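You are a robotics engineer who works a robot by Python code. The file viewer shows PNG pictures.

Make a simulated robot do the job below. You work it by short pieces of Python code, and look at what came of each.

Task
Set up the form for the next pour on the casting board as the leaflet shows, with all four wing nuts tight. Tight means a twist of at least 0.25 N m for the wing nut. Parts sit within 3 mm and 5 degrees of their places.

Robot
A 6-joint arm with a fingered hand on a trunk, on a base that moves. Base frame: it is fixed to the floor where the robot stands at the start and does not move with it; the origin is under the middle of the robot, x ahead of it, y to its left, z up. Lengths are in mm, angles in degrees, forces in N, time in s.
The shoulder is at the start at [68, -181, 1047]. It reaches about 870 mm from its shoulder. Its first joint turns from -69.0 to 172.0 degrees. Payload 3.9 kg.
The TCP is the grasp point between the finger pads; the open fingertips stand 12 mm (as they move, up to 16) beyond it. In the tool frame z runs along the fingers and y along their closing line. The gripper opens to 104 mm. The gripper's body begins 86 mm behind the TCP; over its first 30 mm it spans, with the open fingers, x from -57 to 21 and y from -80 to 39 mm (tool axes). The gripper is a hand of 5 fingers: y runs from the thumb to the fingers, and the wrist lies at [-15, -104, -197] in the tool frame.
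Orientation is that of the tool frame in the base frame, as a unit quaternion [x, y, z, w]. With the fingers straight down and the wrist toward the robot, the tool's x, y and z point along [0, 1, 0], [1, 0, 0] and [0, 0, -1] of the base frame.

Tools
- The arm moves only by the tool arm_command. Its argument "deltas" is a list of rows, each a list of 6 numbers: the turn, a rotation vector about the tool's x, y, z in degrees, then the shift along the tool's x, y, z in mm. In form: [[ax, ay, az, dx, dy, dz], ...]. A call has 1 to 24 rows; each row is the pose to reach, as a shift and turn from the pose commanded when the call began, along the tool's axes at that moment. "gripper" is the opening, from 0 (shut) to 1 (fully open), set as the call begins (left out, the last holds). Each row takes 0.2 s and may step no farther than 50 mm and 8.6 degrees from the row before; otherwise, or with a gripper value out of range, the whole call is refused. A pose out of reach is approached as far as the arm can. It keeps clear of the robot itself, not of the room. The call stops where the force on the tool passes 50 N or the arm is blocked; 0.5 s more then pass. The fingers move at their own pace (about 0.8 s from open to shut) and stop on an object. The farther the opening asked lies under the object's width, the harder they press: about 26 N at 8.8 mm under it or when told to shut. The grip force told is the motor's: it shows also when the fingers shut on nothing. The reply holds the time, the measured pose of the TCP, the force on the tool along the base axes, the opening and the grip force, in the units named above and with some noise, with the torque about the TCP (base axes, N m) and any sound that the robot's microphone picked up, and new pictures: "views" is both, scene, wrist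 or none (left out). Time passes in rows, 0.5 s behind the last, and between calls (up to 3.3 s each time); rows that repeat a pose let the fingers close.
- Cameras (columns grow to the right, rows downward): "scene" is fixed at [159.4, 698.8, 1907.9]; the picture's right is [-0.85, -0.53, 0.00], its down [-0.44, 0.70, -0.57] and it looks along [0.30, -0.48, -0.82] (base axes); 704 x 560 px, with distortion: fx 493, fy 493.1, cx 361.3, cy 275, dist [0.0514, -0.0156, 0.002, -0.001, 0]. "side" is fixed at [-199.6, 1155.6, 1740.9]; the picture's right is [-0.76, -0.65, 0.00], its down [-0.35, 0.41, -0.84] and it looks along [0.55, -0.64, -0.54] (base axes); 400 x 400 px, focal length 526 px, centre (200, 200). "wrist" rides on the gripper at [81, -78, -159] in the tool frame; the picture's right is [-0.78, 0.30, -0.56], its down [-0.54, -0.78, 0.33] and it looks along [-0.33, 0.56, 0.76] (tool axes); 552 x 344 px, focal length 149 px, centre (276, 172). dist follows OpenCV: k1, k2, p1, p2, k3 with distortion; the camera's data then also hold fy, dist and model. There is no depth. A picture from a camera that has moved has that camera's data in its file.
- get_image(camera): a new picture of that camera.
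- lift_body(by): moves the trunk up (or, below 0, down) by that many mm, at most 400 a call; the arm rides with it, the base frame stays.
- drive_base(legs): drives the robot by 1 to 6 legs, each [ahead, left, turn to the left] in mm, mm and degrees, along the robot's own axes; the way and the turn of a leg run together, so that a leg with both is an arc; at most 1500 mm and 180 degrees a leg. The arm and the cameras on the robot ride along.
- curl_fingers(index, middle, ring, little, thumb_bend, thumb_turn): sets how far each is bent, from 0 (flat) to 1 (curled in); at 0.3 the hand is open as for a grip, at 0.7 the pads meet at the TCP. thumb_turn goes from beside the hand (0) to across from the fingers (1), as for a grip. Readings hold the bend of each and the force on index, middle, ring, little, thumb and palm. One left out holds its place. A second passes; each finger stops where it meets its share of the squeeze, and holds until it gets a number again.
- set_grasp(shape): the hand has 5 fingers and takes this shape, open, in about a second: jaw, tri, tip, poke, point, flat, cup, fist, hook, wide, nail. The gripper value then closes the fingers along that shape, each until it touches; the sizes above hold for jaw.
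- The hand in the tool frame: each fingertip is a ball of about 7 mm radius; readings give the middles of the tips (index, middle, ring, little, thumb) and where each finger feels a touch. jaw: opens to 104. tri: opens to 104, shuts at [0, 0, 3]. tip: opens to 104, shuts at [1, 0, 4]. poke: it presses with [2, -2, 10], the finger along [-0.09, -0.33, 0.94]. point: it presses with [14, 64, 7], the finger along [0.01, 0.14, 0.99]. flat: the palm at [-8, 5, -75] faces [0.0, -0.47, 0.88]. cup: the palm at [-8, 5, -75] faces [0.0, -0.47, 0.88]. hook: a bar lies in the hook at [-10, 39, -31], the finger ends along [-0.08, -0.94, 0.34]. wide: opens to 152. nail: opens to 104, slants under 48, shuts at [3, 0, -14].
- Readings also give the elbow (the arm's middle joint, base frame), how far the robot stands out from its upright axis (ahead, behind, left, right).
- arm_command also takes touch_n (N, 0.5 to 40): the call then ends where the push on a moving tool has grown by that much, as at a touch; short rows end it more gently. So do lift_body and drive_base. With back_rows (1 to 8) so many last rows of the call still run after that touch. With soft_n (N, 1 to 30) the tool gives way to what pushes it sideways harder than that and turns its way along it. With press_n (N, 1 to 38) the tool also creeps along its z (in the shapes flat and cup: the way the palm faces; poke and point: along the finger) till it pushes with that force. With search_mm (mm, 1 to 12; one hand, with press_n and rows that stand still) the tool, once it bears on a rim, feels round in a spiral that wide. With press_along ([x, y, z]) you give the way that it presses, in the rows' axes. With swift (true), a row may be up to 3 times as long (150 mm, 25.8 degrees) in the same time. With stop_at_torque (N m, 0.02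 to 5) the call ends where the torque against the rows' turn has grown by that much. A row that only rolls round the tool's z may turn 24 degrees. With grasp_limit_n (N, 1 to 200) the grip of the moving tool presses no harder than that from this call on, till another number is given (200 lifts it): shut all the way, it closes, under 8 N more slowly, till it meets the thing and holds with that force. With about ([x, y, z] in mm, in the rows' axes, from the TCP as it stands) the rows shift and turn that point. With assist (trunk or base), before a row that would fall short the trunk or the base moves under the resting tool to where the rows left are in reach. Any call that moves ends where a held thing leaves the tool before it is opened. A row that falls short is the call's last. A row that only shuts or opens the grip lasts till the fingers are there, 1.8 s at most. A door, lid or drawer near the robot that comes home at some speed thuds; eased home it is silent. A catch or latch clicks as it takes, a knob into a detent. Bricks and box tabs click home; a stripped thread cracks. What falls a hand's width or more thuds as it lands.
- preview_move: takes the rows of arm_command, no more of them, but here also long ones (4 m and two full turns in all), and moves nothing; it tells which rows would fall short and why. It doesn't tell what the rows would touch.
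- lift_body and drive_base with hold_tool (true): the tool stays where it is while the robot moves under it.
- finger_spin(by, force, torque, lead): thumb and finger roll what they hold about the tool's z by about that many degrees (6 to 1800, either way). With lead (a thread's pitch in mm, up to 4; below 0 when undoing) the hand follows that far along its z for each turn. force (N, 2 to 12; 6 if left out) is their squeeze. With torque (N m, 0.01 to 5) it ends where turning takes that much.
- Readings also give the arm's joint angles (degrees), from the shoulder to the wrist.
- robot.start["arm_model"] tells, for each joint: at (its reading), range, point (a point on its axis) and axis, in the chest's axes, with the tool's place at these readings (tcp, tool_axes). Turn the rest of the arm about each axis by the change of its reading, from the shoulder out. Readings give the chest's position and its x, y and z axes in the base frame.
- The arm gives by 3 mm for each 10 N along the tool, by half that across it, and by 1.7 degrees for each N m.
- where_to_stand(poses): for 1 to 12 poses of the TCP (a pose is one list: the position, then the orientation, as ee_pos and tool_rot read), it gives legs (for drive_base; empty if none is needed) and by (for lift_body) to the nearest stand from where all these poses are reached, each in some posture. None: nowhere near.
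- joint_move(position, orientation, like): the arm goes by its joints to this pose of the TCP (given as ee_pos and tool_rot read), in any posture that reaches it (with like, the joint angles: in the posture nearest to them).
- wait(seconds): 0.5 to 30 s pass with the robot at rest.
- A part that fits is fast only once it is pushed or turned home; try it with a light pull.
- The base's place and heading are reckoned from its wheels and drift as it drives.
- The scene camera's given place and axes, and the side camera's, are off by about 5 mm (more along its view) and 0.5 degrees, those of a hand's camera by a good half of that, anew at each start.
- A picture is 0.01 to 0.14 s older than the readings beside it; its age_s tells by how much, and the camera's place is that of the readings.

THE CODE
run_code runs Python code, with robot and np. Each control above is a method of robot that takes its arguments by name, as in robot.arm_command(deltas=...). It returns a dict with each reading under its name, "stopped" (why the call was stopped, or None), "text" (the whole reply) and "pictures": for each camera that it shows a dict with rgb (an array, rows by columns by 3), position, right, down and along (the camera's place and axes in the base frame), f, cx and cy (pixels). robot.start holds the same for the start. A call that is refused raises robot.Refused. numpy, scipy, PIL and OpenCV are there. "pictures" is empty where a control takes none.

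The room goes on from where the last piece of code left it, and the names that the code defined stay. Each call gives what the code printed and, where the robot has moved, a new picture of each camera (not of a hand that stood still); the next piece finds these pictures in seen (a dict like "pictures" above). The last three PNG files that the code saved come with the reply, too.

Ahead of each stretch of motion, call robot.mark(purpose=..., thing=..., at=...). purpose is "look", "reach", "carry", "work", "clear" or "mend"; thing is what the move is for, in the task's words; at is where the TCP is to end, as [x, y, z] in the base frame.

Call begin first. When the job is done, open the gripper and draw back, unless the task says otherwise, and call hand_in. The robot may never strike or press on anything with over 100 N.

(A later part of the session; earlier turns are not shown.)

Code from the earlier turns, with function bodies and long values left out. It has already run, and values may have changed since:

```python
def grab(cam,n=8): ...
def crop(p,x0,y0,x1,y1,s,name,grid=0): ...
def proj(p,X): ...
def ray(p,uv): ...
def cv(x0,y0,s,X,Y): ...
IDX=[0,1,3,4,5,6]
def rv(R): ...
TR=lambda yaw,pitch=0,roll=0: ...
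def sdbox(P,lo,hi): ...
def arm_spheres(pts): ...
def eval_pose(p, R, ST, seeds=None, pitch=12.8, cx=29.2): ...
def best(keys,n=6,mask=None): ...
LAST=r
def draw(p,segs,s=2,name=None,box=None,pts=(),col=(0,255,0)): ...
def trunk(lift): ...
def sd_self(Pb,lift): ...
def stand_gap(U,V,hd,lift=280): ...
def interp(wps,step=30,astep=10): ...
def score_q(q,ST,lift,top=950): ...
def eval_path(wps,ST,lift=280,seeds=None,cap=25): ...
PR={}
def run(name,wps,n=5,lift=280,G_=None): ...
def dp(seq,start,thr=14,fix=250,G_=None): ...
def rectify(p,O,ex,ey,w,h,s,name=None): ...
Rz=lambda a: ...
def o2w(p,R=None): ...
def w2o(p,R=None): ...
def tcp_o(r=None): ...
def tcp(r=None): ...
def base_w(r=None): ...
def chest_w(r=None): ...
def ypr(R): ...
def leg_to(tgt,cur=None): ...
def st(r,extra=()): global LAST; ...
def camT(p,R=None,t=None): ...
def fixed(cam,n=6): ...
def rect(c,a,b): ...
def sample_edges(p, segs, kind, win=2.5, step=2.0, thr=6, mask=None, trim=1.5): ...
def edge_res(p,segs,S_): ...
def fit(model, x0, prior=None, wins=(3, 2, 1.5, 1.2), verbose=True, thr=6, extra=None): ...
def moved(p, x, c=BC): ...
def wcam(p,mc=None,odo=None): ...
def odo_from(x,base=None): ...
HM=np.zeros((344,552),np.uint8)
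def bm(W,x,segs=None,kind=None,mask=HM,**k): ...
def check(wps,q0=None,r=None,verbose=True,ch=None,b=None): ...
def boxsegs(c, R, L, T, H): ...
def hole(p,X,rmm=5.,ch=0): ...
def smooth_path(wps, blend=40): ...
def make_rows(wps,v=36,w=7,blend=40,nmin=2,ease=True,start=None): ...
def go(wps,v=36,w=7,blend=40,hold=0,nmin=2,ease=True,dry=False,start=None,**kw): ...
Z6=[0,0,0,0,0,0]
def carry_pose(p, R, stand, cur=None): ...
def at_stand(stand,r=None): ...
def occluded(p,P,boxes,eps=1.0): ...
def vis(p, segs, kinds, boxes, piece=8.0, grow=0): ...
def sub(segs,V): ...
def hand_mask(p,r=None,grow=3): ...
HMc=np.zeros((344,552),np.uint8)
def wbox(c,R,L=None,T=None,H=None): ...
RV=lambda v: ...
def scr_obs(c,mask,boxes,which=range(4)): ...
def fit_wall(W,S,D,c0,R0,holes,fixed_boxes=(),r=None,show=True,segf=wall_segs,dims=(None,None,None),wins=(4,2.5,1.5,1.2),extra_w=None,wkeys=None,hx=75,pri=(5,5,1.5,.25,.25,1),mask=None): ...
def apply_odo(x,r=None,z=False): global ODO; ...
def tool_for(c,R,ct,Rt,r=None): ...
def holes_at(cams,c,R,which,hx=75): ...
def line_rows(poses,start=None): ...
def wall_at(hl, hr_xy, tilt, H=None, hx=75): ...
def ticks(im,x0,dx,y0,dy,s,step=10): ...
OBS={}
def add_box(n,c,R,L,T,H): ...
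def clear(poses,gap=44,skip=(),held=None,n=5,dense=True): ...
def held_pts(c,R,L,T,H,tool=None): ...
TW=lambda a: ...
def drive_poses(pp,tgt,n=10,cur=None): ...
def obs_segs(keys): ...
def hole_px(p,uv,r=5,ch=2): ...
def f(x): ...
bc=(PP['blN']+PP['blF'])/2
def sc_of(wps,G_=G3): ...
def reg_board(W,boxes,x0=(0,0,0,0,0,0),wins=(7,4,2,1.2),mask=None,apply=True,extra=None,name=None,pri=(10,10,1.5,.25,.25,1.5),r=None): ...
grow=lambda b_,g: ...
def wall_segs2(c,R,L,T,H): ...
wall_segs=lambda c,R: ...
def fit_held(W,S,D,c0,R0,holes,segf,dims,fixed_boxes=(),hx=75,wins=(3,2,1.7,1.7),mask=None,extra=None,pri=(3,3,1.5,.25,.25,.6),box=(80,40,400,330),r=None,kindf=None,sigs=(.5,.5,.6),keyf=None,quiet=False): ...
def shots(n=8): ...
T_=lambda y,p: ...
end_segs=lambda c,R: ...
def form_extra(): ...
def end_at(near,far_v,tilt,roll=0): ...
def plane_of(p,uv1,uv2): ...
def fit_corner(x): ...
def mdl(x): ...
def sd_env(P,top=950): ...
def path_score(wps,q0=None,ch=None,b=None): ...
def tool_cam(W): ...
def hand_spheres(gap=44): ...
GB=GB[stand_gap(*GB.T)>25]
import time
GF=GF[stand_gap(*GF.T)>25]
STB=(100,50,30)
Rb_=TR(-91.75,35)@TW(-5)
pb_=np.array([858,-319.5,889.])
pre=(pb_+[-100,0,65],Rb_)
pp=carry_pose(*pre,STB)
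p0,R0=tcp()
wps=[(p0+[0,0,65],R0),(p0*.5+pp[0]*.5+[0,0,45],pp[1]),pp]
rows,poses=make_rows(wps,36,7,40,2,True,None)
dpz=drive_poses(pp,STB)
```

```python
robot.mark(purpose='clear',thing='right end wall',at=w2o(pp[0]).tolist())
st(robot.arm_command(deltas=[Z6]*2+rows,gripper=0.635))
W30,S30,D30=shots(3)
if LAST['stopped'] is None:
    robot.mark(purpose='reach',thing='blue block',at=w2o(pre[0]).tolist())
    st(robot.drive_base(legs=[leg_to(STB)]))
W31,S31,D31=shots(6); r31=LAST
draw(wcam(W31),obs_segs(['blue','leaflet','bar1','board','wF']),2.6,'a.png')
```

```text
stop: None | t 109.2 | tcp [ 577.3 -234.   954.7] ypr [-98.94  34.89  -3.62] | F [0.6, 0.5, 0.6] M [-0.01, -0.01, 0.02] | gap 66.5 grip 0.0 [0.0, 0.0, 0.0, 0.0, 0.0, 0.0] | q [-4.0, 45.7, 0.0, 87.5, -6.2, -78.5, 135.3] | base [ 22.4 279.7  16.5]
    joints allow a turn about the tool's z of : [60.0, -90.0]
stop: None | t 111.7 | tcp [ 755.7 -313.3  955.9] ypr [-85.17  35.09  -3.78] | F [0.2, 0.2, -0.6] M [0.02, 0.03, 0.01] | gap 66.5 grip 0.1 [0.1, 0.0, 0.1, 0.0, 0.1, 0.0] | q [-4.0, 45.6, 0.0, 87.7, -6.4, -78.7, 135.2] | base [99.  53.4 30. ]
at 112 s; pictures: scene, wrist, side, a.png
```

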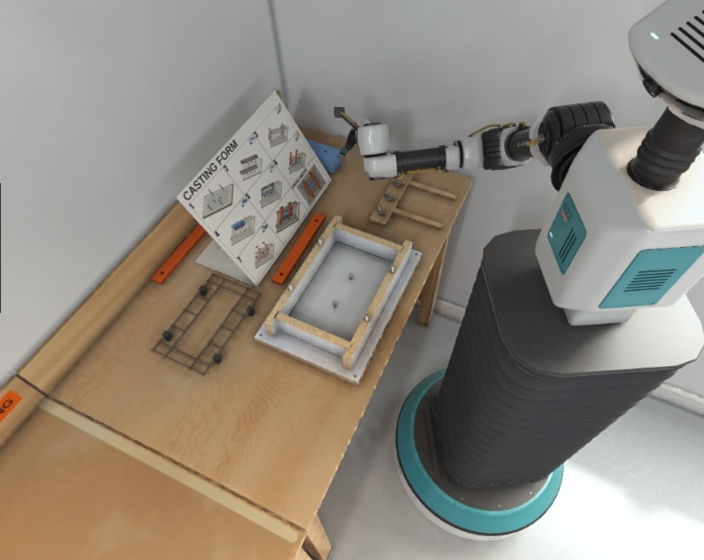

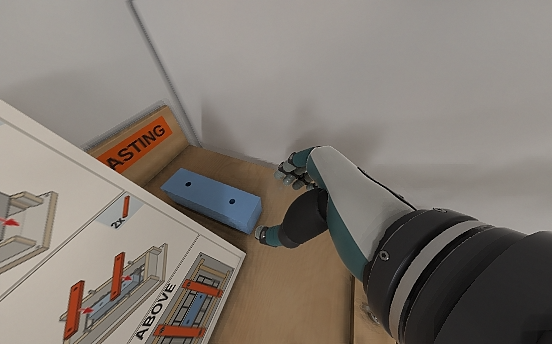

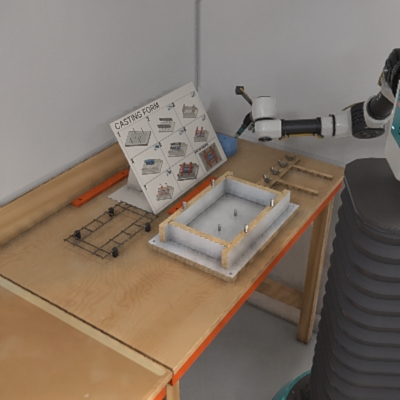

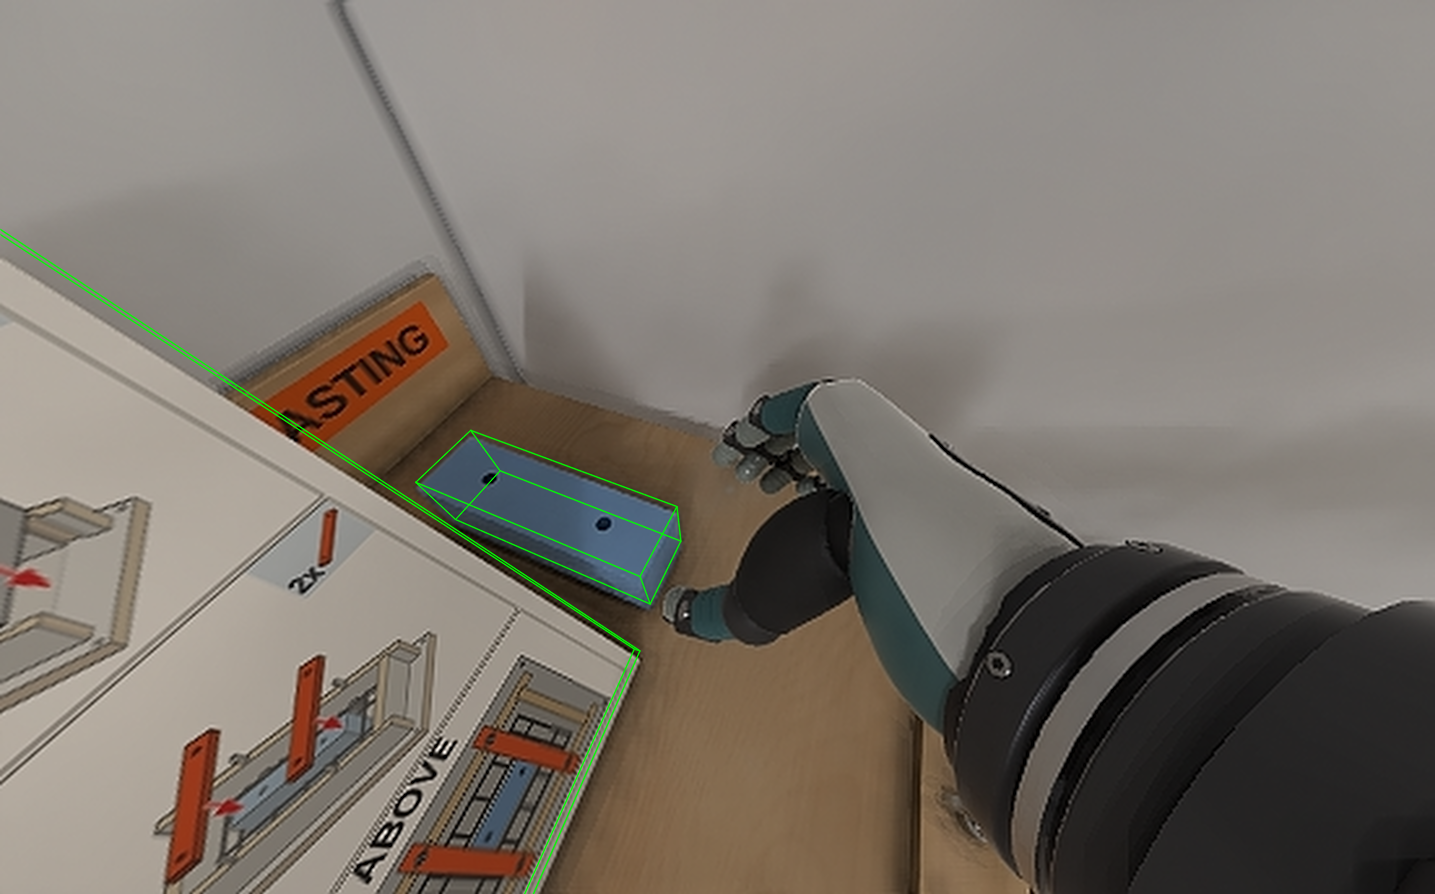

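```python
cw=wcam(W31); P0=tcp()[0]; Rbl=OBS['blue'][1]; BD=(170,50,53)
sg=boxsegs(bc,Rbl,*BD); keys=['tp','tm','te0','te1','bp','be0','v0m']
h1=hole_px(W31,cv(0,0,2.6,489,479),4); h0=hole_px(W31,cv(0,0,2.6,603,524),4); print(h0,h1)
Lc,LR,Lh=OBS['leaflet']; A=Lc+LR@[-Lh[0],-210,0]; B=Lc+LR@[0,-210,0]
mdl=lambda x:[dict(cam=moved(cw,x,P0),segs=[sg[k] for k in keys],kind=['chroma']*len(keys),mask=HM,thr=4,pts=[(bc+Rbl@[-45,0,0],h0,.15),(bc+Rbl@[45,0,0],h1,.15)])]
x31=fit(mdl,np.zeros(6),wins=(4,2,1.5,1.2),extra=lambda x:x/np.array([10,10,1.5,.25,.25,1.5]))
c31=moved(cw,x31,P0); draw(c31,[sg[k] for k in keys]+[(A,B)],7,'a.png',(110,140,290,280))
# leaflet's right edge on the leaflet plane
def onplane(p,uv,O,n):
    d=ray(p,uv); return p['position']+d*((O-p['position'])@n)/(d@n)
for uv in([0,262],[325,460],[520,580],[636,658]): print(onplane(c31,cv(0,0,2.6,*uv),Lc+LR[:,2]*2.5,LR[:,2]).round(1))
```

```text
[231.65 201.1 ] [187.97 183.64]
x [ 2.   -3.52  1.18 -0.21 -0.05  0.02] sd [0.26 0.43 0.67 0.2  0.17 0.12]
   edges [(0, 36, 0.05), (1, 42, 0.03), (2, 12, -0.17), (3, 14, -0.02), (4, 40, -0.02), (5, 13, 0.03), (6, 6, 0.18)]
   pts [[0.08, -0.0], [-0.09, 0.05]]
[ 912.7 -259.2 1080.9]
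[ 878.1 -260.8 1019.4]
[ 834.9 -262.4  942.6]
[ 786.3 -261.   856.2]
at 112 s; pictures: a.png
```

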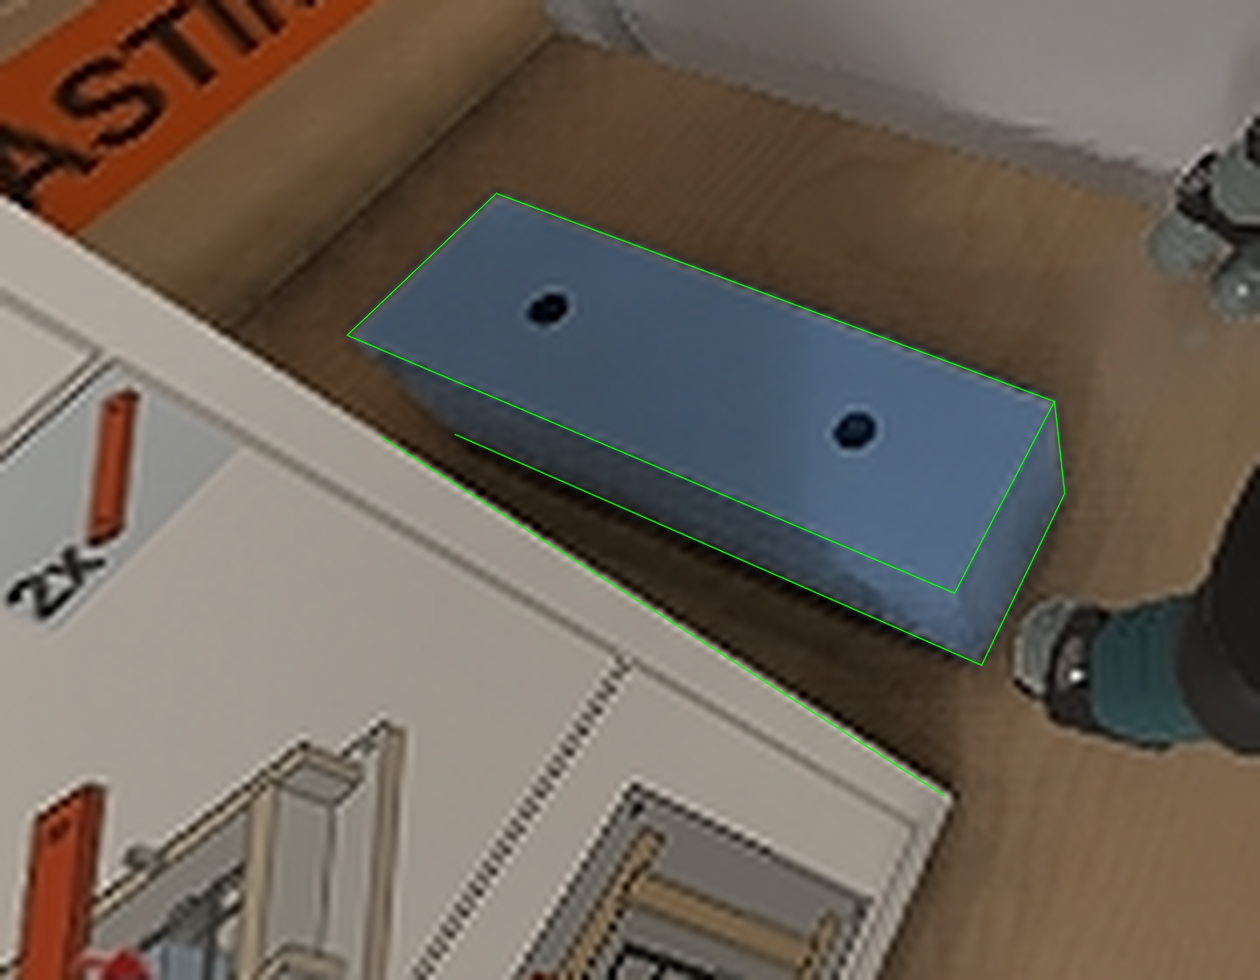

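```python
apply_odo(x31); pb_=np.array([858,-320.3,889.]); mid=pb_+[-42,1.0,24]
clear([tcp(),(mid,Rb_),(pb_,Rb_)],gap=66.5); clear([(mid,Rb_)],gap=66.5,dense=False)
robot.mark(purpose='reach',thing='blue block',at=w2o(pb_).tolist())
go([(mid,Rb_)],v=28,hold=0)
W32=grab('wrist',5); cw=wcam(W32); P0=tcp()[0]
hp=[hole_px(W32,proj(cw,bc+Rbl@[s_*45,0,0])[0],5) for s_ in(-1,1)]
keys=['tp','tm','te1']
mdl=lambda x:[dict(cam=moved(cw,x,P0),segs=[sg[k] for k in keys],kind=['chroma']*len(keys),mask=HM,thr=4,pts=[(bc+Rbl@[s_*45,0,0],h,.15) for s_,h in zip((-1,1),hp)])]
x32=fit(mdl,np.zeros(6),wins=(3,2,1.5,1.2),extra=lambda x:x/np.array([10,10,1.5,.25,.25,1.5]))
draw(moved(cw,x32,P0),[sg[k] for k in keys]+[(A,B)],5,'a.png',(100,110,350,290))
```

```text
clear: [('leaflet', 3, [3, -42, -52]), ('stand', 4, [3, -42, -52]), ('blue', 5, [0, -42, -18]), ('table', 18, [-28, 41, 0]), ('roomR', 98, [-42, 58, -40])]
  clear: [('blue', 7, [0, -41, 3]), ('leaflet', 9, [0, -41, 3]), ('stand', 12, [0, -41, 3]), ('table', 42, [-28, 41, 0]), ('roomR', 99, [-42, 58, -40])]
  check: joint margin 37, self 138 mm, room 53 mm, |q6| 64 end q [ 14.  36.  61. -16. -64. 129.]
stop: None | t 113.1 | tcp [ 817.9 -321.5  910.8] ypr [-85.92  34.53  -3.35] | F [-0.2, -0.2, 0.0] M [0.0, 0.04, 0.0] | gap 66.5 grip 0.0 [0.0, 0.0, 0.0, 0.0, 0.1, 0.0] | q [13.9, 36.4, 0.0, 61.3, -16.1, -64.9, 128.7] | base [100.9  49.6  30. ]
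    joints allow a turn about the tool's z of : [70.0, -70.0]
x [-0.23 -1.25  1.62 -0.04  0.07 -0.06] sd [0.26 0.31 0.63 0.23 0.21 0.14]
   edges [(0, 47, 0.05), (1, 53, -0.01), (2, 16, 0.03)]
   pts [[-0.0, -0.22], [0.04, -0.07]]
at 113 s; pictures: scene, wrist, side, a.png
```

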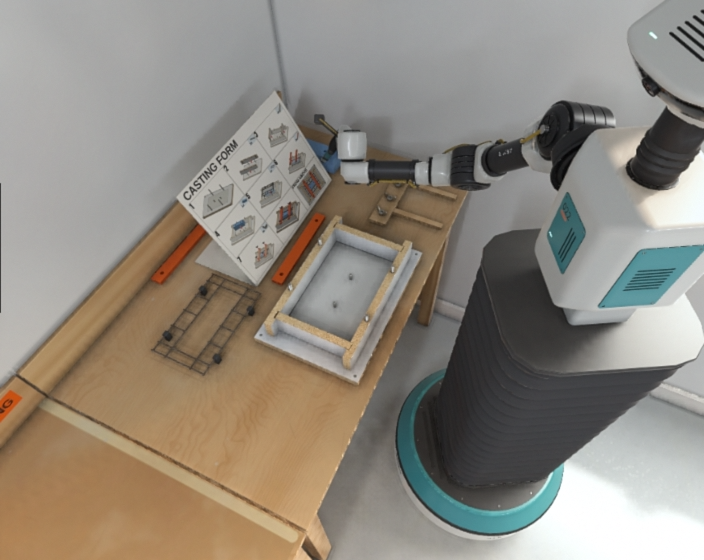

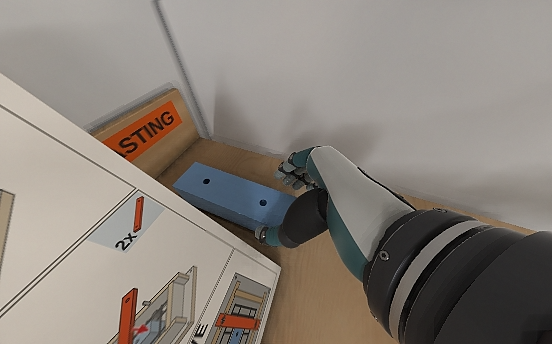

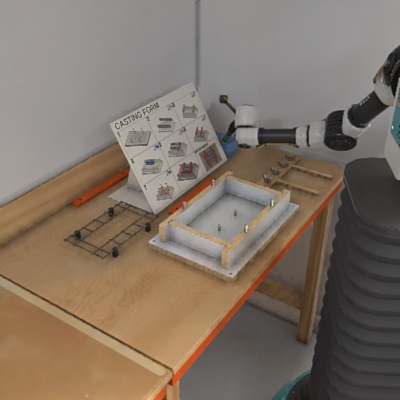

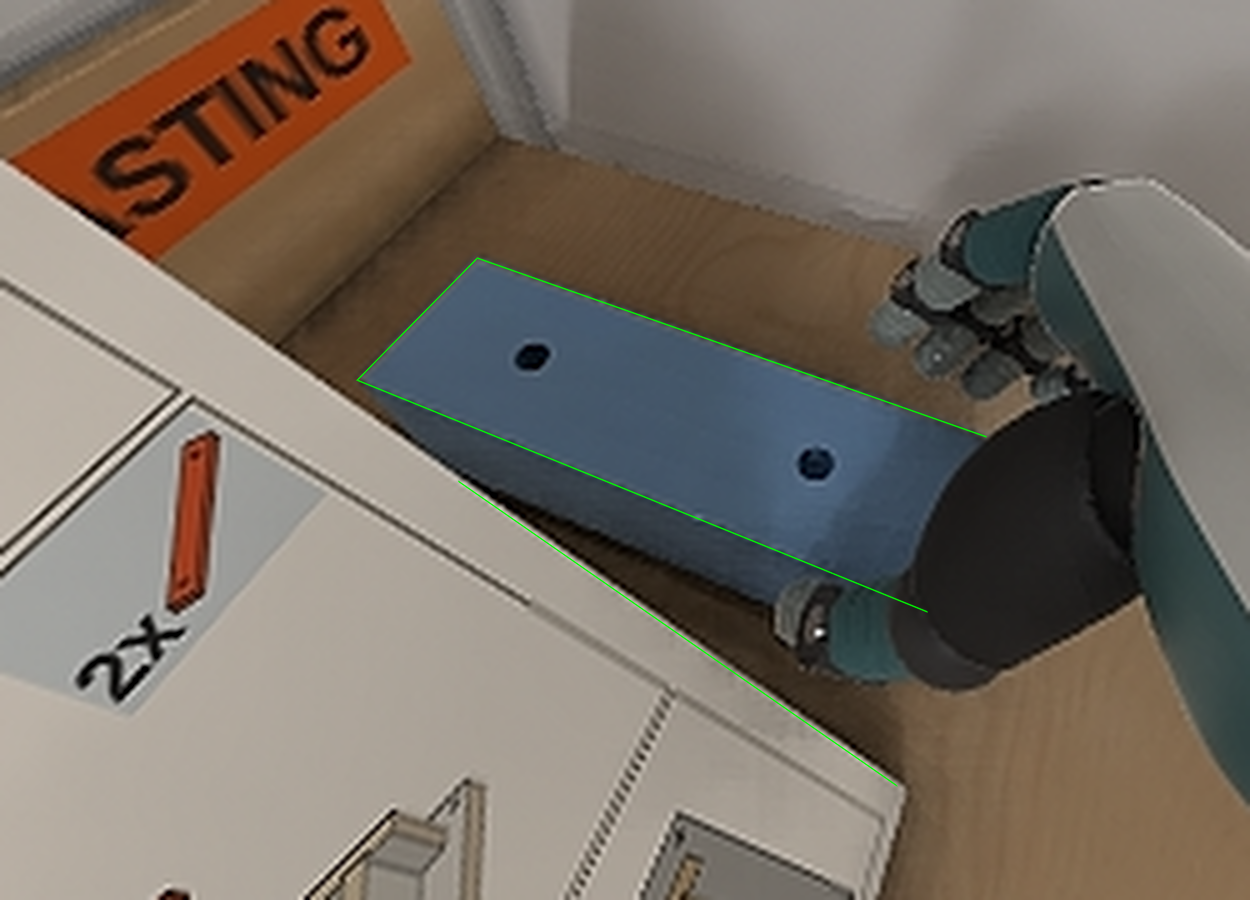

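```python
apply_odo(x32); pb_=np.array([859,-320.5,888.])
go([(pb_,Rb_)],v=14,touch_n=6)
if LAST['stopped'] is None:
    W33=grab('wrist',3); r33=LAST
    st(robot.arm_command(deltas=[Z6],gripper=0.0),extra=('touch','fingertips'))
W34=grab('wrist',5); crop(W34,100,110,350,290,5,'a.png')
```

```text
check: joint margin 19, self 134 mm, room 38 mm, |q6| 50 end q [ 30.  32.  34. -26. -50. 130.]
stop: None | t 116.3 | tcp [ 858.6 -321.   888.3] ypr [-85.97  35.01  -3.28] | F [-0.2, -0.3, -0.1] M [0.01, 0.01, -0.03] | gap 66.5 grip 0.2 [0.0, 0.1, 0.0, 0.1, 0.0, 0.1] | q [28.7, 32.4, 0.0, 36.8, -25.0, -51.8, 129.9] | base [101.   49.1  30. ]
    joints allow a turn about the tool's z of : [20.0, -50.0]
stop: None | t 117.9 | tcp [ 858.5 -320.7  888.3] ypr [-85.97  35.01  -3.28] | F [0.5, 0.5, -0.7] M [-0.04, 0.01, 0.04] | gap 43.5 grip 25.5 [7.1, 2.6, 2.9, 0.1, 13.1, 0.1] | q [28.6, 32.4, 0.0, 36.9, -25.0, -51.9, 129.9] | base [101.   49.1  30. ]
    mean force : [0.15, -0.33, 0.14]
    fingertips : [[5.7, 27.0, 3.5], [-10.6, 25.8, 2.9], [-27.6, 24.6, 1.7], [-43.4, 22.7, -12.2], [1.5, -33.9, 2.7]]
    touch : [[7.3, 21.7, 3.9], [-11.5, 19.5, 3.2], [-27.2, 19.0, 1.9], None, [-0.1, -29.2, 2.8]]
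    joints allow a turn about the tool's z of : [20.0, -50.0]
at 118 s; pictures: scene, wrist, side, a.png
```

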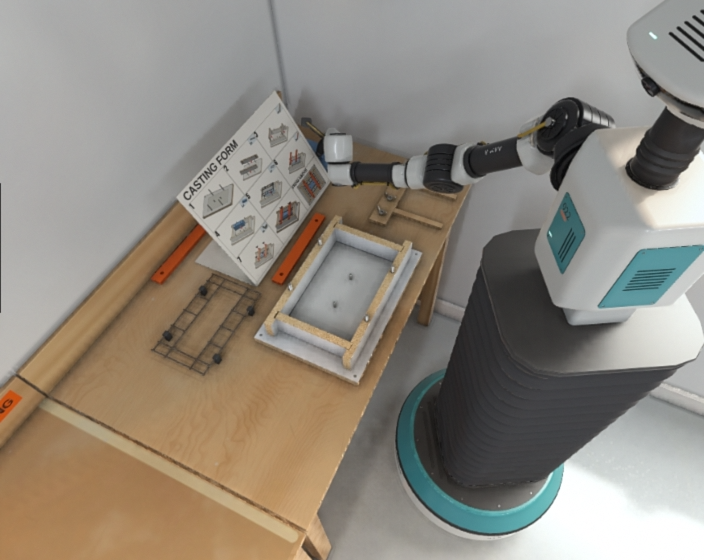

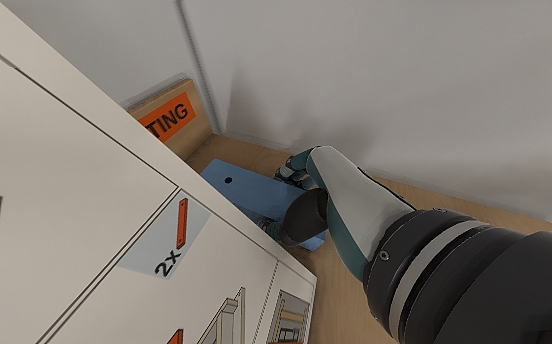

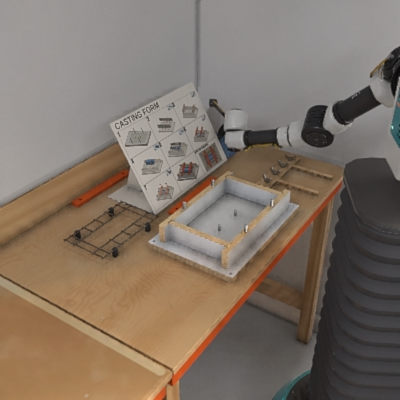

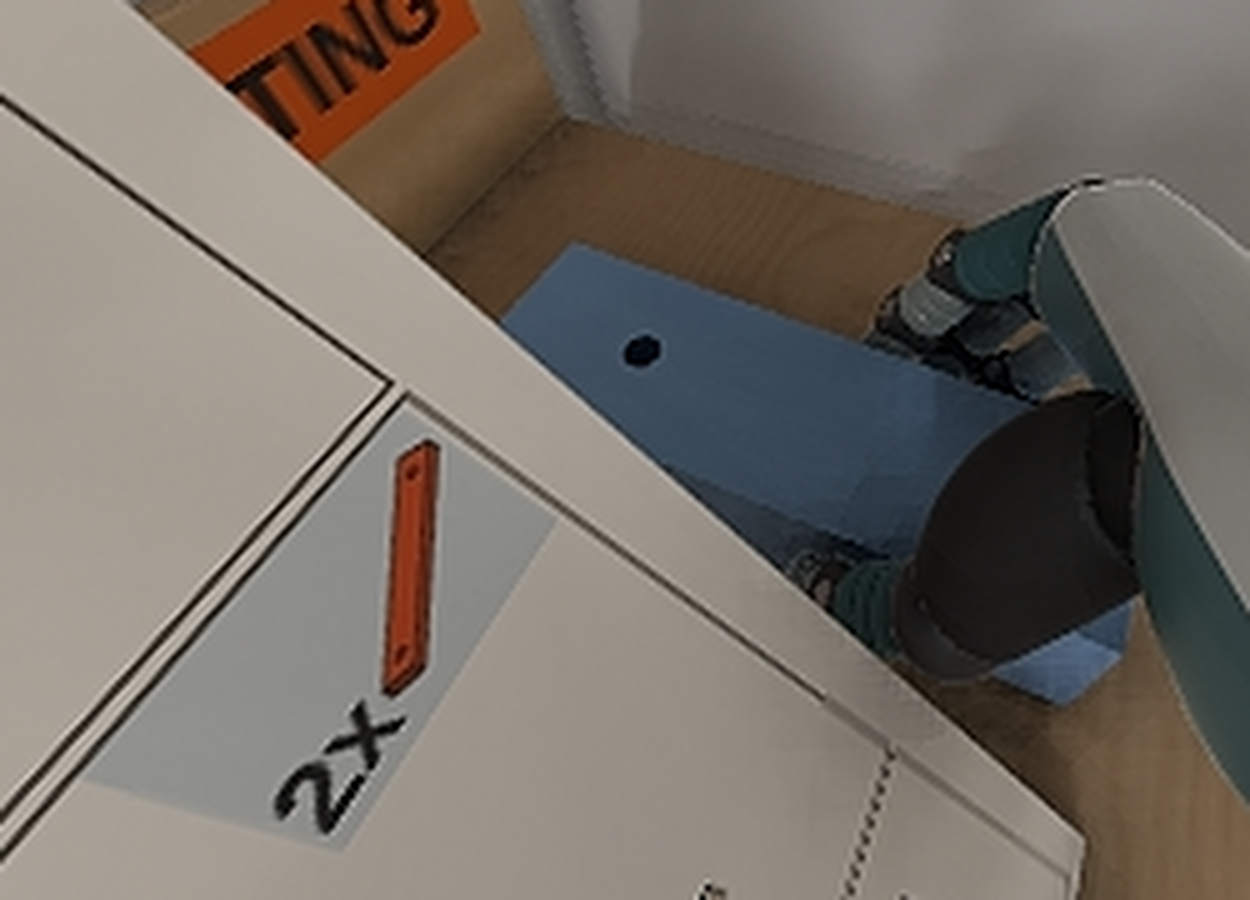

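```python
p0,R0=tcp(); Tbl=(R0.T@(bc-p0),R0.T@Rbl); hpts=held_pts(bc,Rbl,*BD)
wps=[(p0+[-6,-3,18],R0),(p0+[-135,-6,72],R0)]
clear([tcp()]+wps,gap=45,held=hpts,skip=('blue','table'))
robot.mark(purpose='carry',thing='blue block',at=w2o([572.2,72,907.]).tolist())
go(wps,v=30,blend=15,hold=1)
W35,S35,D35=shots(5); P,R=tcp(); c0,R0b=P+R@Tbl[0],R@Tbl[1]
draw(wcam(W35),list(boxsegs(c0,R0b,*BD).values()),5,'a.png',(100,110,350,290)); draw(S35,list(boxsegs(c0,R0b,*BD).values()),8,'b.png',(290,100,420,210)); print(LAST.get('mean force'))
```

```text
clear: [('leaflet', 4, [3, -42, -52]), ('stand', 5, [3, -42, -52]), ('nuts', 56, 'held'), ('back', 88, 'held'), ('roomR', 102, [-42, 47, -40])]
  check: joint margin 19, self 136 mm, room 38 mm, |q6| 50 end q [-16.  53.  97.  -1. -81. 145.]
stop: None | t 120.7 | tcp [ 723.4 -328.   961.2] ypr [-86.03  34.8   -3.12] | F [0.0, 0.3, -2.7] M [0.03, 0.05, -0.01] | gap 37.3 grip 25.7 [13.6, 7.1, 4.4, 1.5, 26.4, 0.1] | q [-16.0, 53.4, 0.0, 97.7, -0.3, -81.6, 145.0] | base [101.   49.1  30. ]
    touch : [[6.4, 22.8, 3.7], [-9.6, 21.3, 3.7], [-27.0, 19.7, 0.4], [-42.0, 18.5, -12.4], [-0.7, -27.7, 3.5]]
    joints allow a turn about the tool's z of : [50.0, -60.0]
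None
at 121 s; pictures: scene, wrist, side, a.png, b.png
```

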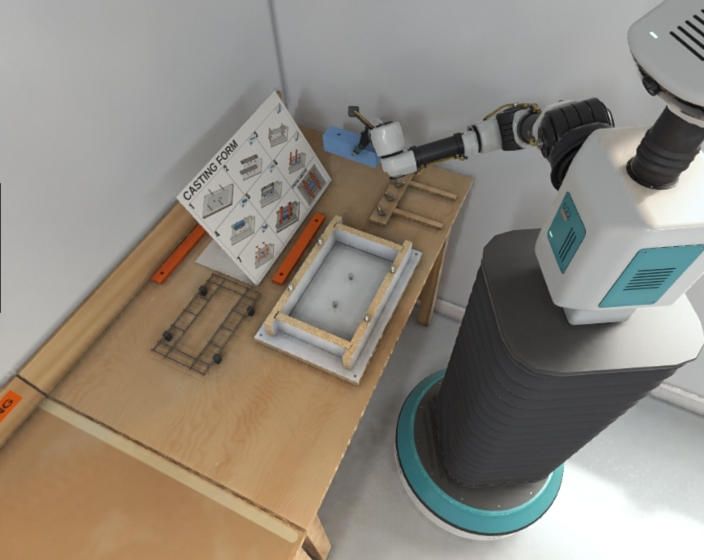

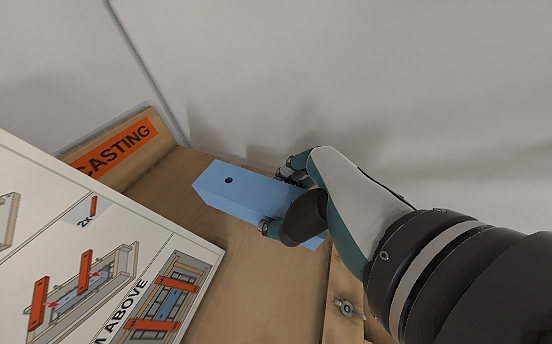

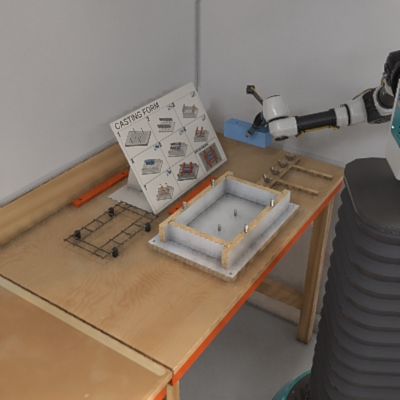

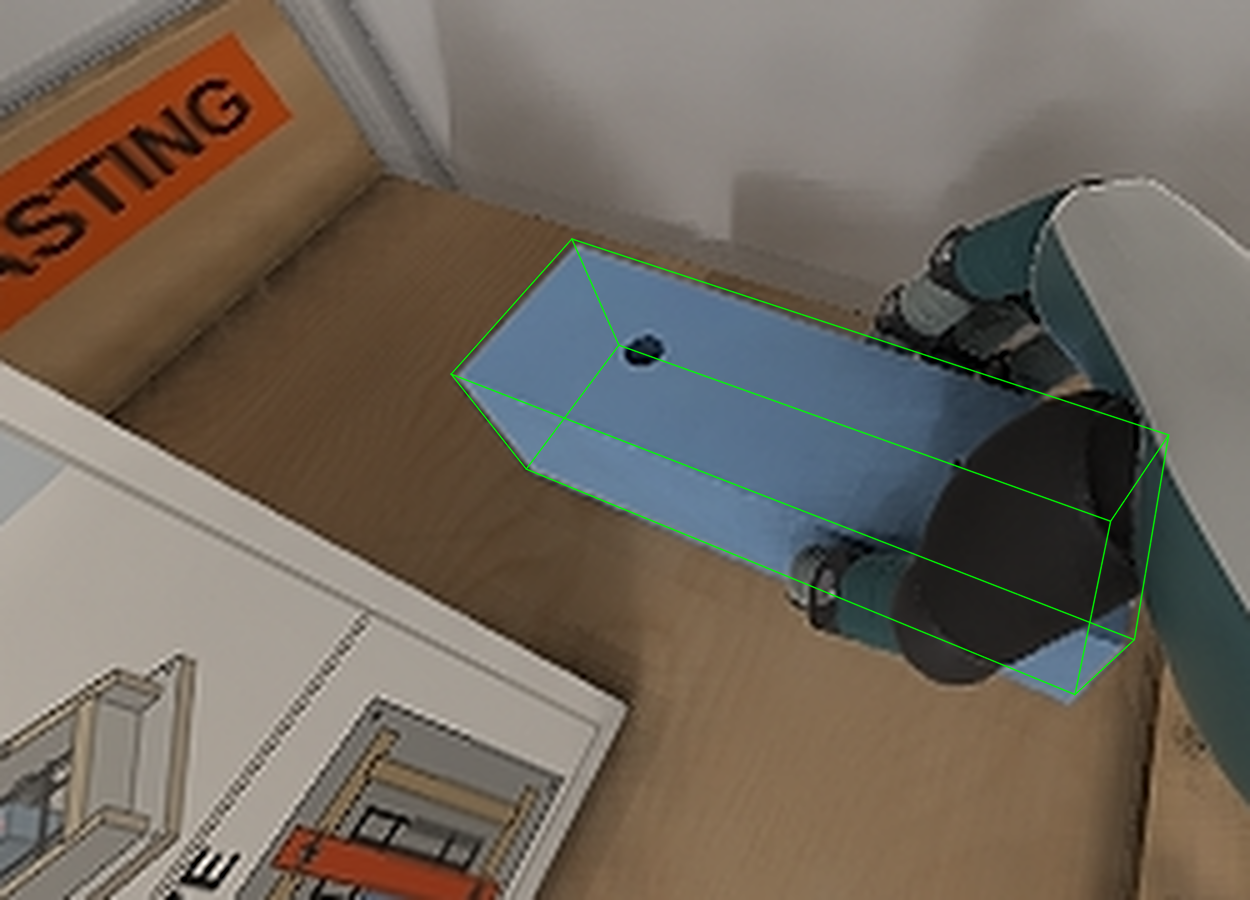

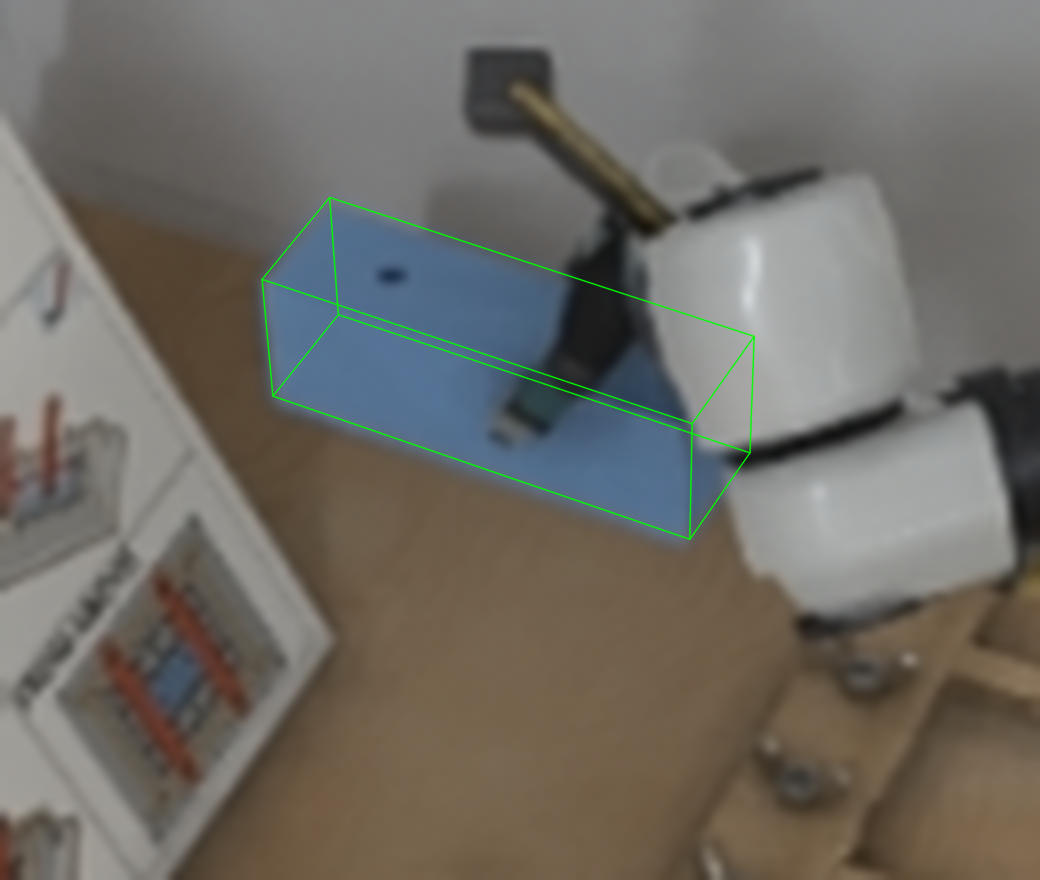

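```python
def fit_block_in_hand(W,c0,R0b,name='a.png'):
    cw=wcam(W); keys=['tp','tm','te1','bp','v1p','be0']; h=hole_px(W,proj(cw,c0+R0b@[45,0,0])[0],6)
    pose=lambda x:(c0+x[:3],RV(x[3:])@R0b)
    def mdl(x):
        c,R=pose(x); s=boxsegs(c,R,*BD); return [dict(cam=cw,segs=[s[k] for k in keys],kind=['chroma']*len(keys),mask=HMb,thr=4,pts=[(c+R@[45,0,0],h,.15)])]
    x=fit(mdl,np.zeros(6),wins=(3,2,1.5,1.2),extra=lambda x:x/np.array([5,5,3,3,3,3])); draw(cw,mdl(x)[0]['segs'],5,name,(100,110,350,290)); return pose(x)
HMb=np.maximum(HM,HMc) if HM.dtype!=bool else HM|HMc
print(HM.dtype,HM.shape)
c1,R1=fit_block_in_hand(W35,c0,R0b); print(c1,np.degrees(rv(R1)))
Tbl=(R.T@(c1-P),R.T@R1); hpts=held_pts(c1,R1,*BD)
RBT=Rz(90); ph,Rh=tool_for(c1,R1,[572.2,90.1,868+53+33],RBT); print(ph,ypr(Rh))
Rm=RV(np.degrees(rv(Rh@R.T))*.2)@R; Rm2=RV(np.degrees(rv(Rh@R.T))*.9)@R
wps=[(np.array([630,-220,1002.]),Rm),(np.array([ph[0],20,1004.]),Rm2),(ph+[0,0,58],Rh),(ph,Rh)]
rows,poses=make_rows(wps,40,7.5,45,2,True,None); print(len(rows)); clear([tcp()]+poses,gap=45,held=hpts,skip=('blue',),n=7); go(wps,v=40,w=7.5,blend=45,dry=True)
```

```text
uint8 (344, 552)
x [ 1.06  0.69 -1.4   0.33  1.45 -1.31] sd [0.5  0.49 0.84 0.38 0.45 0.15]
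   edges [(0, 3, 0.36), (1, 28, -0.01), (2, 17, 0.07), (3, 36, -0.0), (4, 11, -0.09), (5, 1, -1.01)]
   pts [[0.02, -0.15]]
[ 742.16 -325.08  974.29] [ 0.42  1.67 -3.03]
[576.17  71.95 940.39] [ 7.42 36.43 -3.84]
17
  clear: [('rodFR', 17, 'held'), ('leaflet', 22, 'held'), ('stand', 24, 'held'), ('pin0', 24, 'held'), ('pin1', 24, 'held'), ('board', 33, 'held'), ('wF', 34, [-42, 47, -40])]
  UNREACHED [ 651.6  -243.33  992.37] 4.904870280092908 [-38.  68.   0. 122.   1. -83. 160.]
  UNREACHED [ 640.45 -228.82  997.04] 9.311537054250685 [-40.  68.   0. 125.  -1. -83. 160.]
  UNREACHED [ 633.13 -213.63  999.42] 8.245114269209868 [-41.  67.   0. 127.  -3. -82. 158.]
  UNREACHED [ 625.81 -198.44 1001.81] 7.12944812807439 [-41.  66.   0. 129.  -6. -81. 155.]
  UNREACHED [ 622.51 -185.19 1002.1 ] 4.463486640924209 [-41.  64.   0. 130.  -7. -79. 151.]
  UNREACHED [ 619.22 -171.94 1002.4 ] 1.5452937745547883 [-43.  66.   0. 130.  -8. -77. 152.]
  UNREACHED [ 586.98  -28.2  1003.6 ] 4.568533197390298 [-60. 100.   0. 129. -24. -54. 172.]
  UNREACHED [ 584.05  -15.13 1003.71] 11.825746752790046 [-60. 103.   0. 128. -26. -52. 172.]
  UNREACHED [ 581.26   -1.74 1003.71] 20.754290248970094 [-61. 106.   0. 127. -28. -50. 172.]
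  UNREACHED [ 578.46   11.65 1003.71] 30.592902910610032 [-61. 110.   0. 126. -30. -49. 172.]
  UNREACHED [ 577.32   28.73 1002.46] 48.694922308872236 [-62. 115.   0. 124. -33. -48. 172.]
  UNREACHED [ 576.17   45.8  1001.21] 66.43602870422829 [-63. 121.   0. 123. -35. -46. 172.]
  UNREACHED [576.17  58.69 989.71] 91.24796891283974 [-66. 127.   0. 119. -38. -47. 172.]
  UNREACHED [576.17  71.57 978.2 ] 110.66599146399702 [-66. 132.   0. 117. -39. -48. 172.]
  UNREACHED [576.17  71.76 964.97] 122.75878110908513 [-66. 135.   0. 116. -38. -50. 172.]
  UNREACHED [576.17  71.95 951.74] 137.22421197460744 [-66. 137.   0. 115. -37. -52. 172.]
  UNREACHED [576.17  71.95 940.39] 150.8176688940357 [-66. 138.   0. 114. -37. -54. 172.]
  check: joint margin 0, self 148 mm, room 30 mm, |q6| 46 end q [-66. 138. 114. -37. -54. 172.]
  preview: would fall short: row 4, 5, 6 (row 4: the arm can't take that pose from this posture; short by 34.0 mm and 5.0 degrees; another posture of the arm reaches the last pose; with assist the robot looks for a place from which the rows are in reach) 17 rows
at 121 s; pictures: scene, wrist, side, a.png
```

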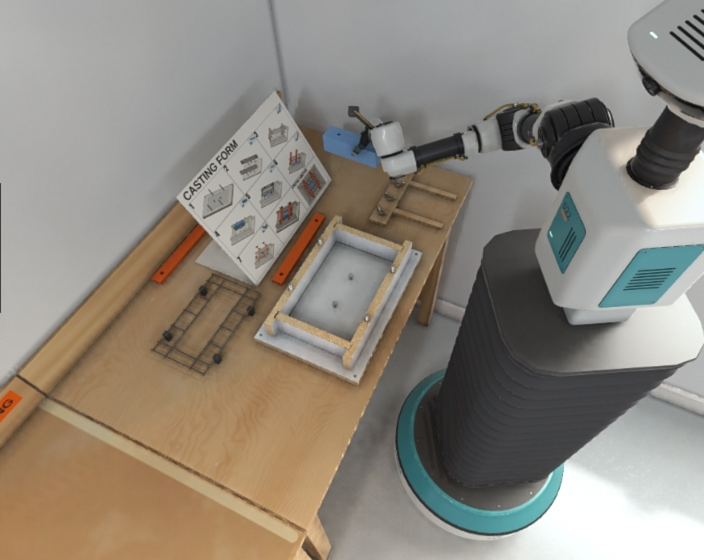

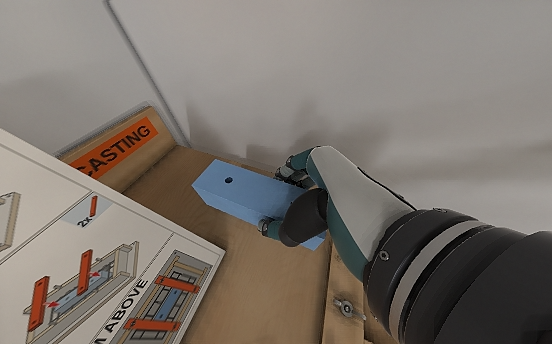

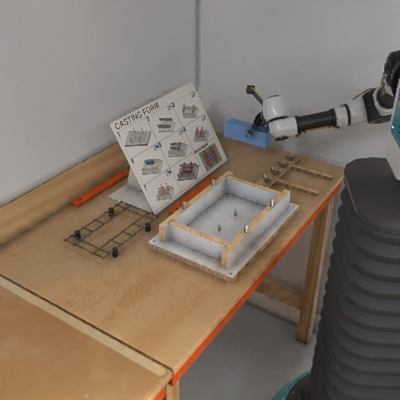

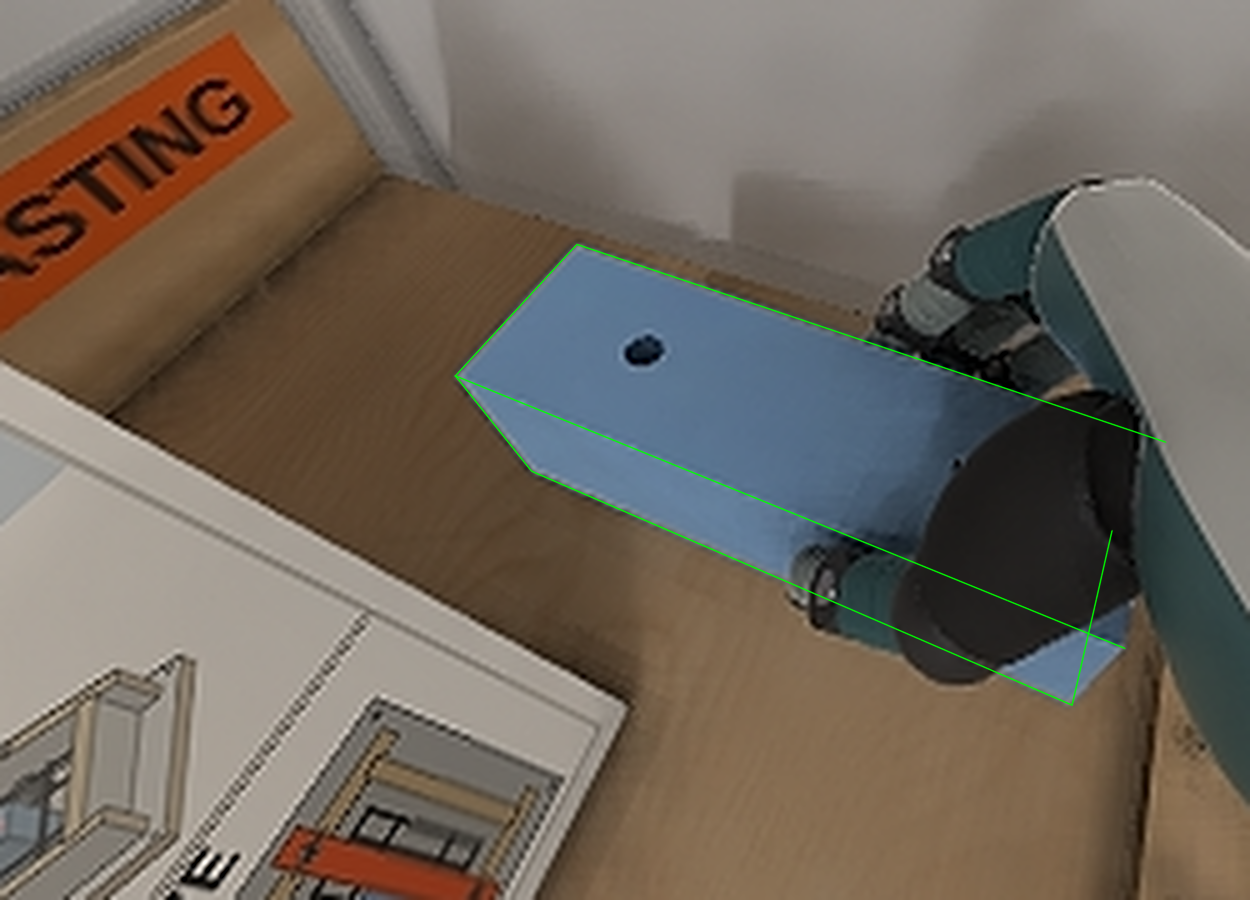

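```python
def minclear(poses,gap,skip=(),held=None):
    C,rad=hand_spheres(gap); best=(999,None)
    for p,R in poses:
        P=p+C@R.T; rr=rad
        if held is not None: P=np.r_[P,p+held@R.T]; rr=np.r_[rad,np.zeros(len(held))]
        for k,(c,Rb,h) in OBS.items():
            if k in skip: continue
            d_=(sdbox((P-c)@Rb,-np.array(h),np.array(h))-rr).min()
            if d_<best[0]: best=(d_,k)
    return best
dR=np.degrees(rv(Rh@R.T)); res=[]
for U1 in(660,675,690):
  for f1 in(.25,.4,.55):
    for z1 in(975,990):
      for U2 in(590,610):
        wps=[(np.array([U1,-170,z1*1.]),RV(dR*f1)@R),(np.array([U2,0,995.]),RV(dR*.9)@R),(ph+[0,0,45],Rh),(ph,Rh)]
        rows,poses=make_rows(wps,40,7.5,45,2,True,None); s_,_=path_score([tcp()]+poses)
        if s_>0: res.append((s_,minclear(interp([tcp()]+poses,15,5),45,('blue',),hpts),U1,f1,z1,U2,len(rows)))
for r_ in sorted(res,key=lambda r:-min(r[0],r[1][0]))[:8]: print(r_)
```

```text
(np.float64(14.75928589462427), (np.float64(7.578456223289729), 'rodFR'), 660, 0.4, 990, 610, 16)
(np.float64(13.02965872762178), (np.float64(7.249769342482836), 'rodFR'), 675, 0.4, 990, 590, 16)
(np.float64(12.966811934971304), (np.float64(7.173640086276123), 'rodFR'), 660, 0.4, 990, 590, 16)
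(np.float64(14.760800397122182), (np.float64(6.9254309690858245), 'rodFR'), 690, 0.4, 990, 610, 16)
(np.float64(14.753844603140692), (np.float64(6.925127320396183), 'rodFR'), 675, 0.25, 990, 610, 17)
(np.float64(14.759996678442207), (np.float64(6.632387058107683), 'rodFR'), 675, 0.4, 990, 610, 16)
(np.float64(14.760574252773807), (np.float64(6.567687292039335), 'rodFR'), 660, 0.25, 990, 610, 17)
(np.float64(13.002309894974957), (np.float64(6.493704626923618), 'leaflet'), 690, 0.25, 990, 590, 17)
at 121 s; pictures: none, as the robot has not moved
```

```python
res=[]
for U1 in(655,675):
  for f1 in(.4,.55,.7):
    for z1 in(990,1005):
      for U2,V2 in((590,0),(610,0),(590,-30),(600,25)):
       for z2 in(1005,1012):
        wps=[(np.array([U1,-170,z1*1.]),RV(dR*f1)@R),(np.array([U2,V2,z2*1.]),RV(dR*.93)@R),(ph+[0,0,45],Rh),(ph,Rh)]
        rows,poses=make_rows(wps,40,7.5,45,2,True,None); s_,_=path_score([tcp()]+poses)
        if s_>0: res.append((round(s_,1),minclear(interp([tcp()]+poses,15,5),45,('blue',),hpts),U1,f1,z1,U2,V2,z2,len(rows),wps))
res.sort(key=lambda r:-min(r[0]+6,r[1][0]))
for r_ in res[:8]: print(r_[:-1])
```

```text
(np.float64(13.8), (np.float64(11.710243231814196), 'leaflet'), 655, 0.4, 990, 610, 0, 1012, 16)
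(np.float64(11.6), (np.float64(11.665187344341922), 'leaflet'), 655, 0.4, 990, 590, 0, 1012, 16)
(np.float64(12.3), (np.float64(11.643645312649546), 'leaflet'), 655, 0.4, 990, 590, 0, 1005, 16)
(np.float64(12.7), (np.float64(11.58372200529277), 'leaflet'), 655, 0.4, 990, 600, 25, 1012, 16)
(np.float64(14.3), (np.float64(11.256802166985867), 'rodFR'), 655, 0.4, 990, 610, 0, 1005, 16)
(np.float64(13.5), (np.float64(10.072418170675258), 'rodFR'), 655, 0.4, 990, 600, 25, 1005, 16)
(np.float64(13.6), (np.float64(10.01965707080736), 'leaflet'), 675, 0.4, 1005, 600, 25, 1005, 16)
(np.float64(12.8), (np.float64(10.004250652387338), 'leaflet'), 675, 0.4, 1005, 600, 25, 1012, 16)
at 121 s; pictures: none, as the robot has not moved
```

```python
def opt_path(mk,x0,sig,gap,skip,held,n=120,cap=22,v=40,w=7.5,blend=45,seed=0,bonus=6):
    rng=np.random.default_rng(seed)
    def f(x):
        wps=mk(x); rows,poses=make_rows(wps,v,w,blend,2,True,None); s_,_=path_score([tcp()]+poses)
        if s_<-20: return -99,None
        c_=minclear(interp([tcp()]+poses,18,6),gap,skip,held); return min(s_+bonus,c_[0],cap)-.15*len(rows),(round(s_,1),c_,len(rows))
    x=np.array(x0,float); b,info=f(x)
    for i in range(n):
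        y=x+rng.normal(size=len(x))*np.array(sig)*(1 if i<n/2 else .5); b2,i2=f(y)
        if b2>b: x,b,info=y,b2,i2
    print(x.round(2),info); return mk(x)
mk=lambda x:[(x[0:3],RV(dR*x[3])@R),(x[4:7],RV(dR*x[7])@R),(x[8:11],RV(dR*x[11])@R),(ph+[0,0,45],Rh),(ph,Rh)]
t0=time.time(); wps=opt_path(mk,[675,-270,972,.12,645,-150,995,.45,605,0,1010,.93],[8,10,6,.04]*3,45,('blue',),hpts,n=150); print(time.time()-t0)
rows,poses=make_rows(wps,40,7.5,45,2,True,None); clear([tcp()]+poses,gap=45,held=hpts,skip=('blue',),n=7); check([tcp()]+poses); print(robot.preview_move(deltas=rows)['text'][:200])
```

```text
[ 662.69 -264.44  979.41    0.09  665.26 -171.84  994.4     0.32  661.26   -1.52 1027.84    0.94] (np.float64(16.0), (np.float64(23.348483988488926), 'leaflet'), 18)
9.152020692825317
  clear: [('leaflet', 23, 'held'), ('pin0', 24, 'held'), ('pin1', 24, 'held'), ('stand', 26, 'held'), ('rodFR', 28, 'held'), ('board', 33, 'held'), ('wF', 34, [-42, 47, -40])]
  check: joint margin 16, self 41 mm, room 57 mm, |q6| 52 end q [-13.  13. 123.  18. -56.  43.]
every row is in reach
fingertips at the last pose, as now bent (base frame): [[583.0, 157.0, 939.0], [584.0, 143.0, 929.0], [587.0, 127.0, 922.0], [589.0, 109.0, 923.0], [525.0, 139.0, 933.0]]
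at 121 s; pictures: scene, wrist, side
```

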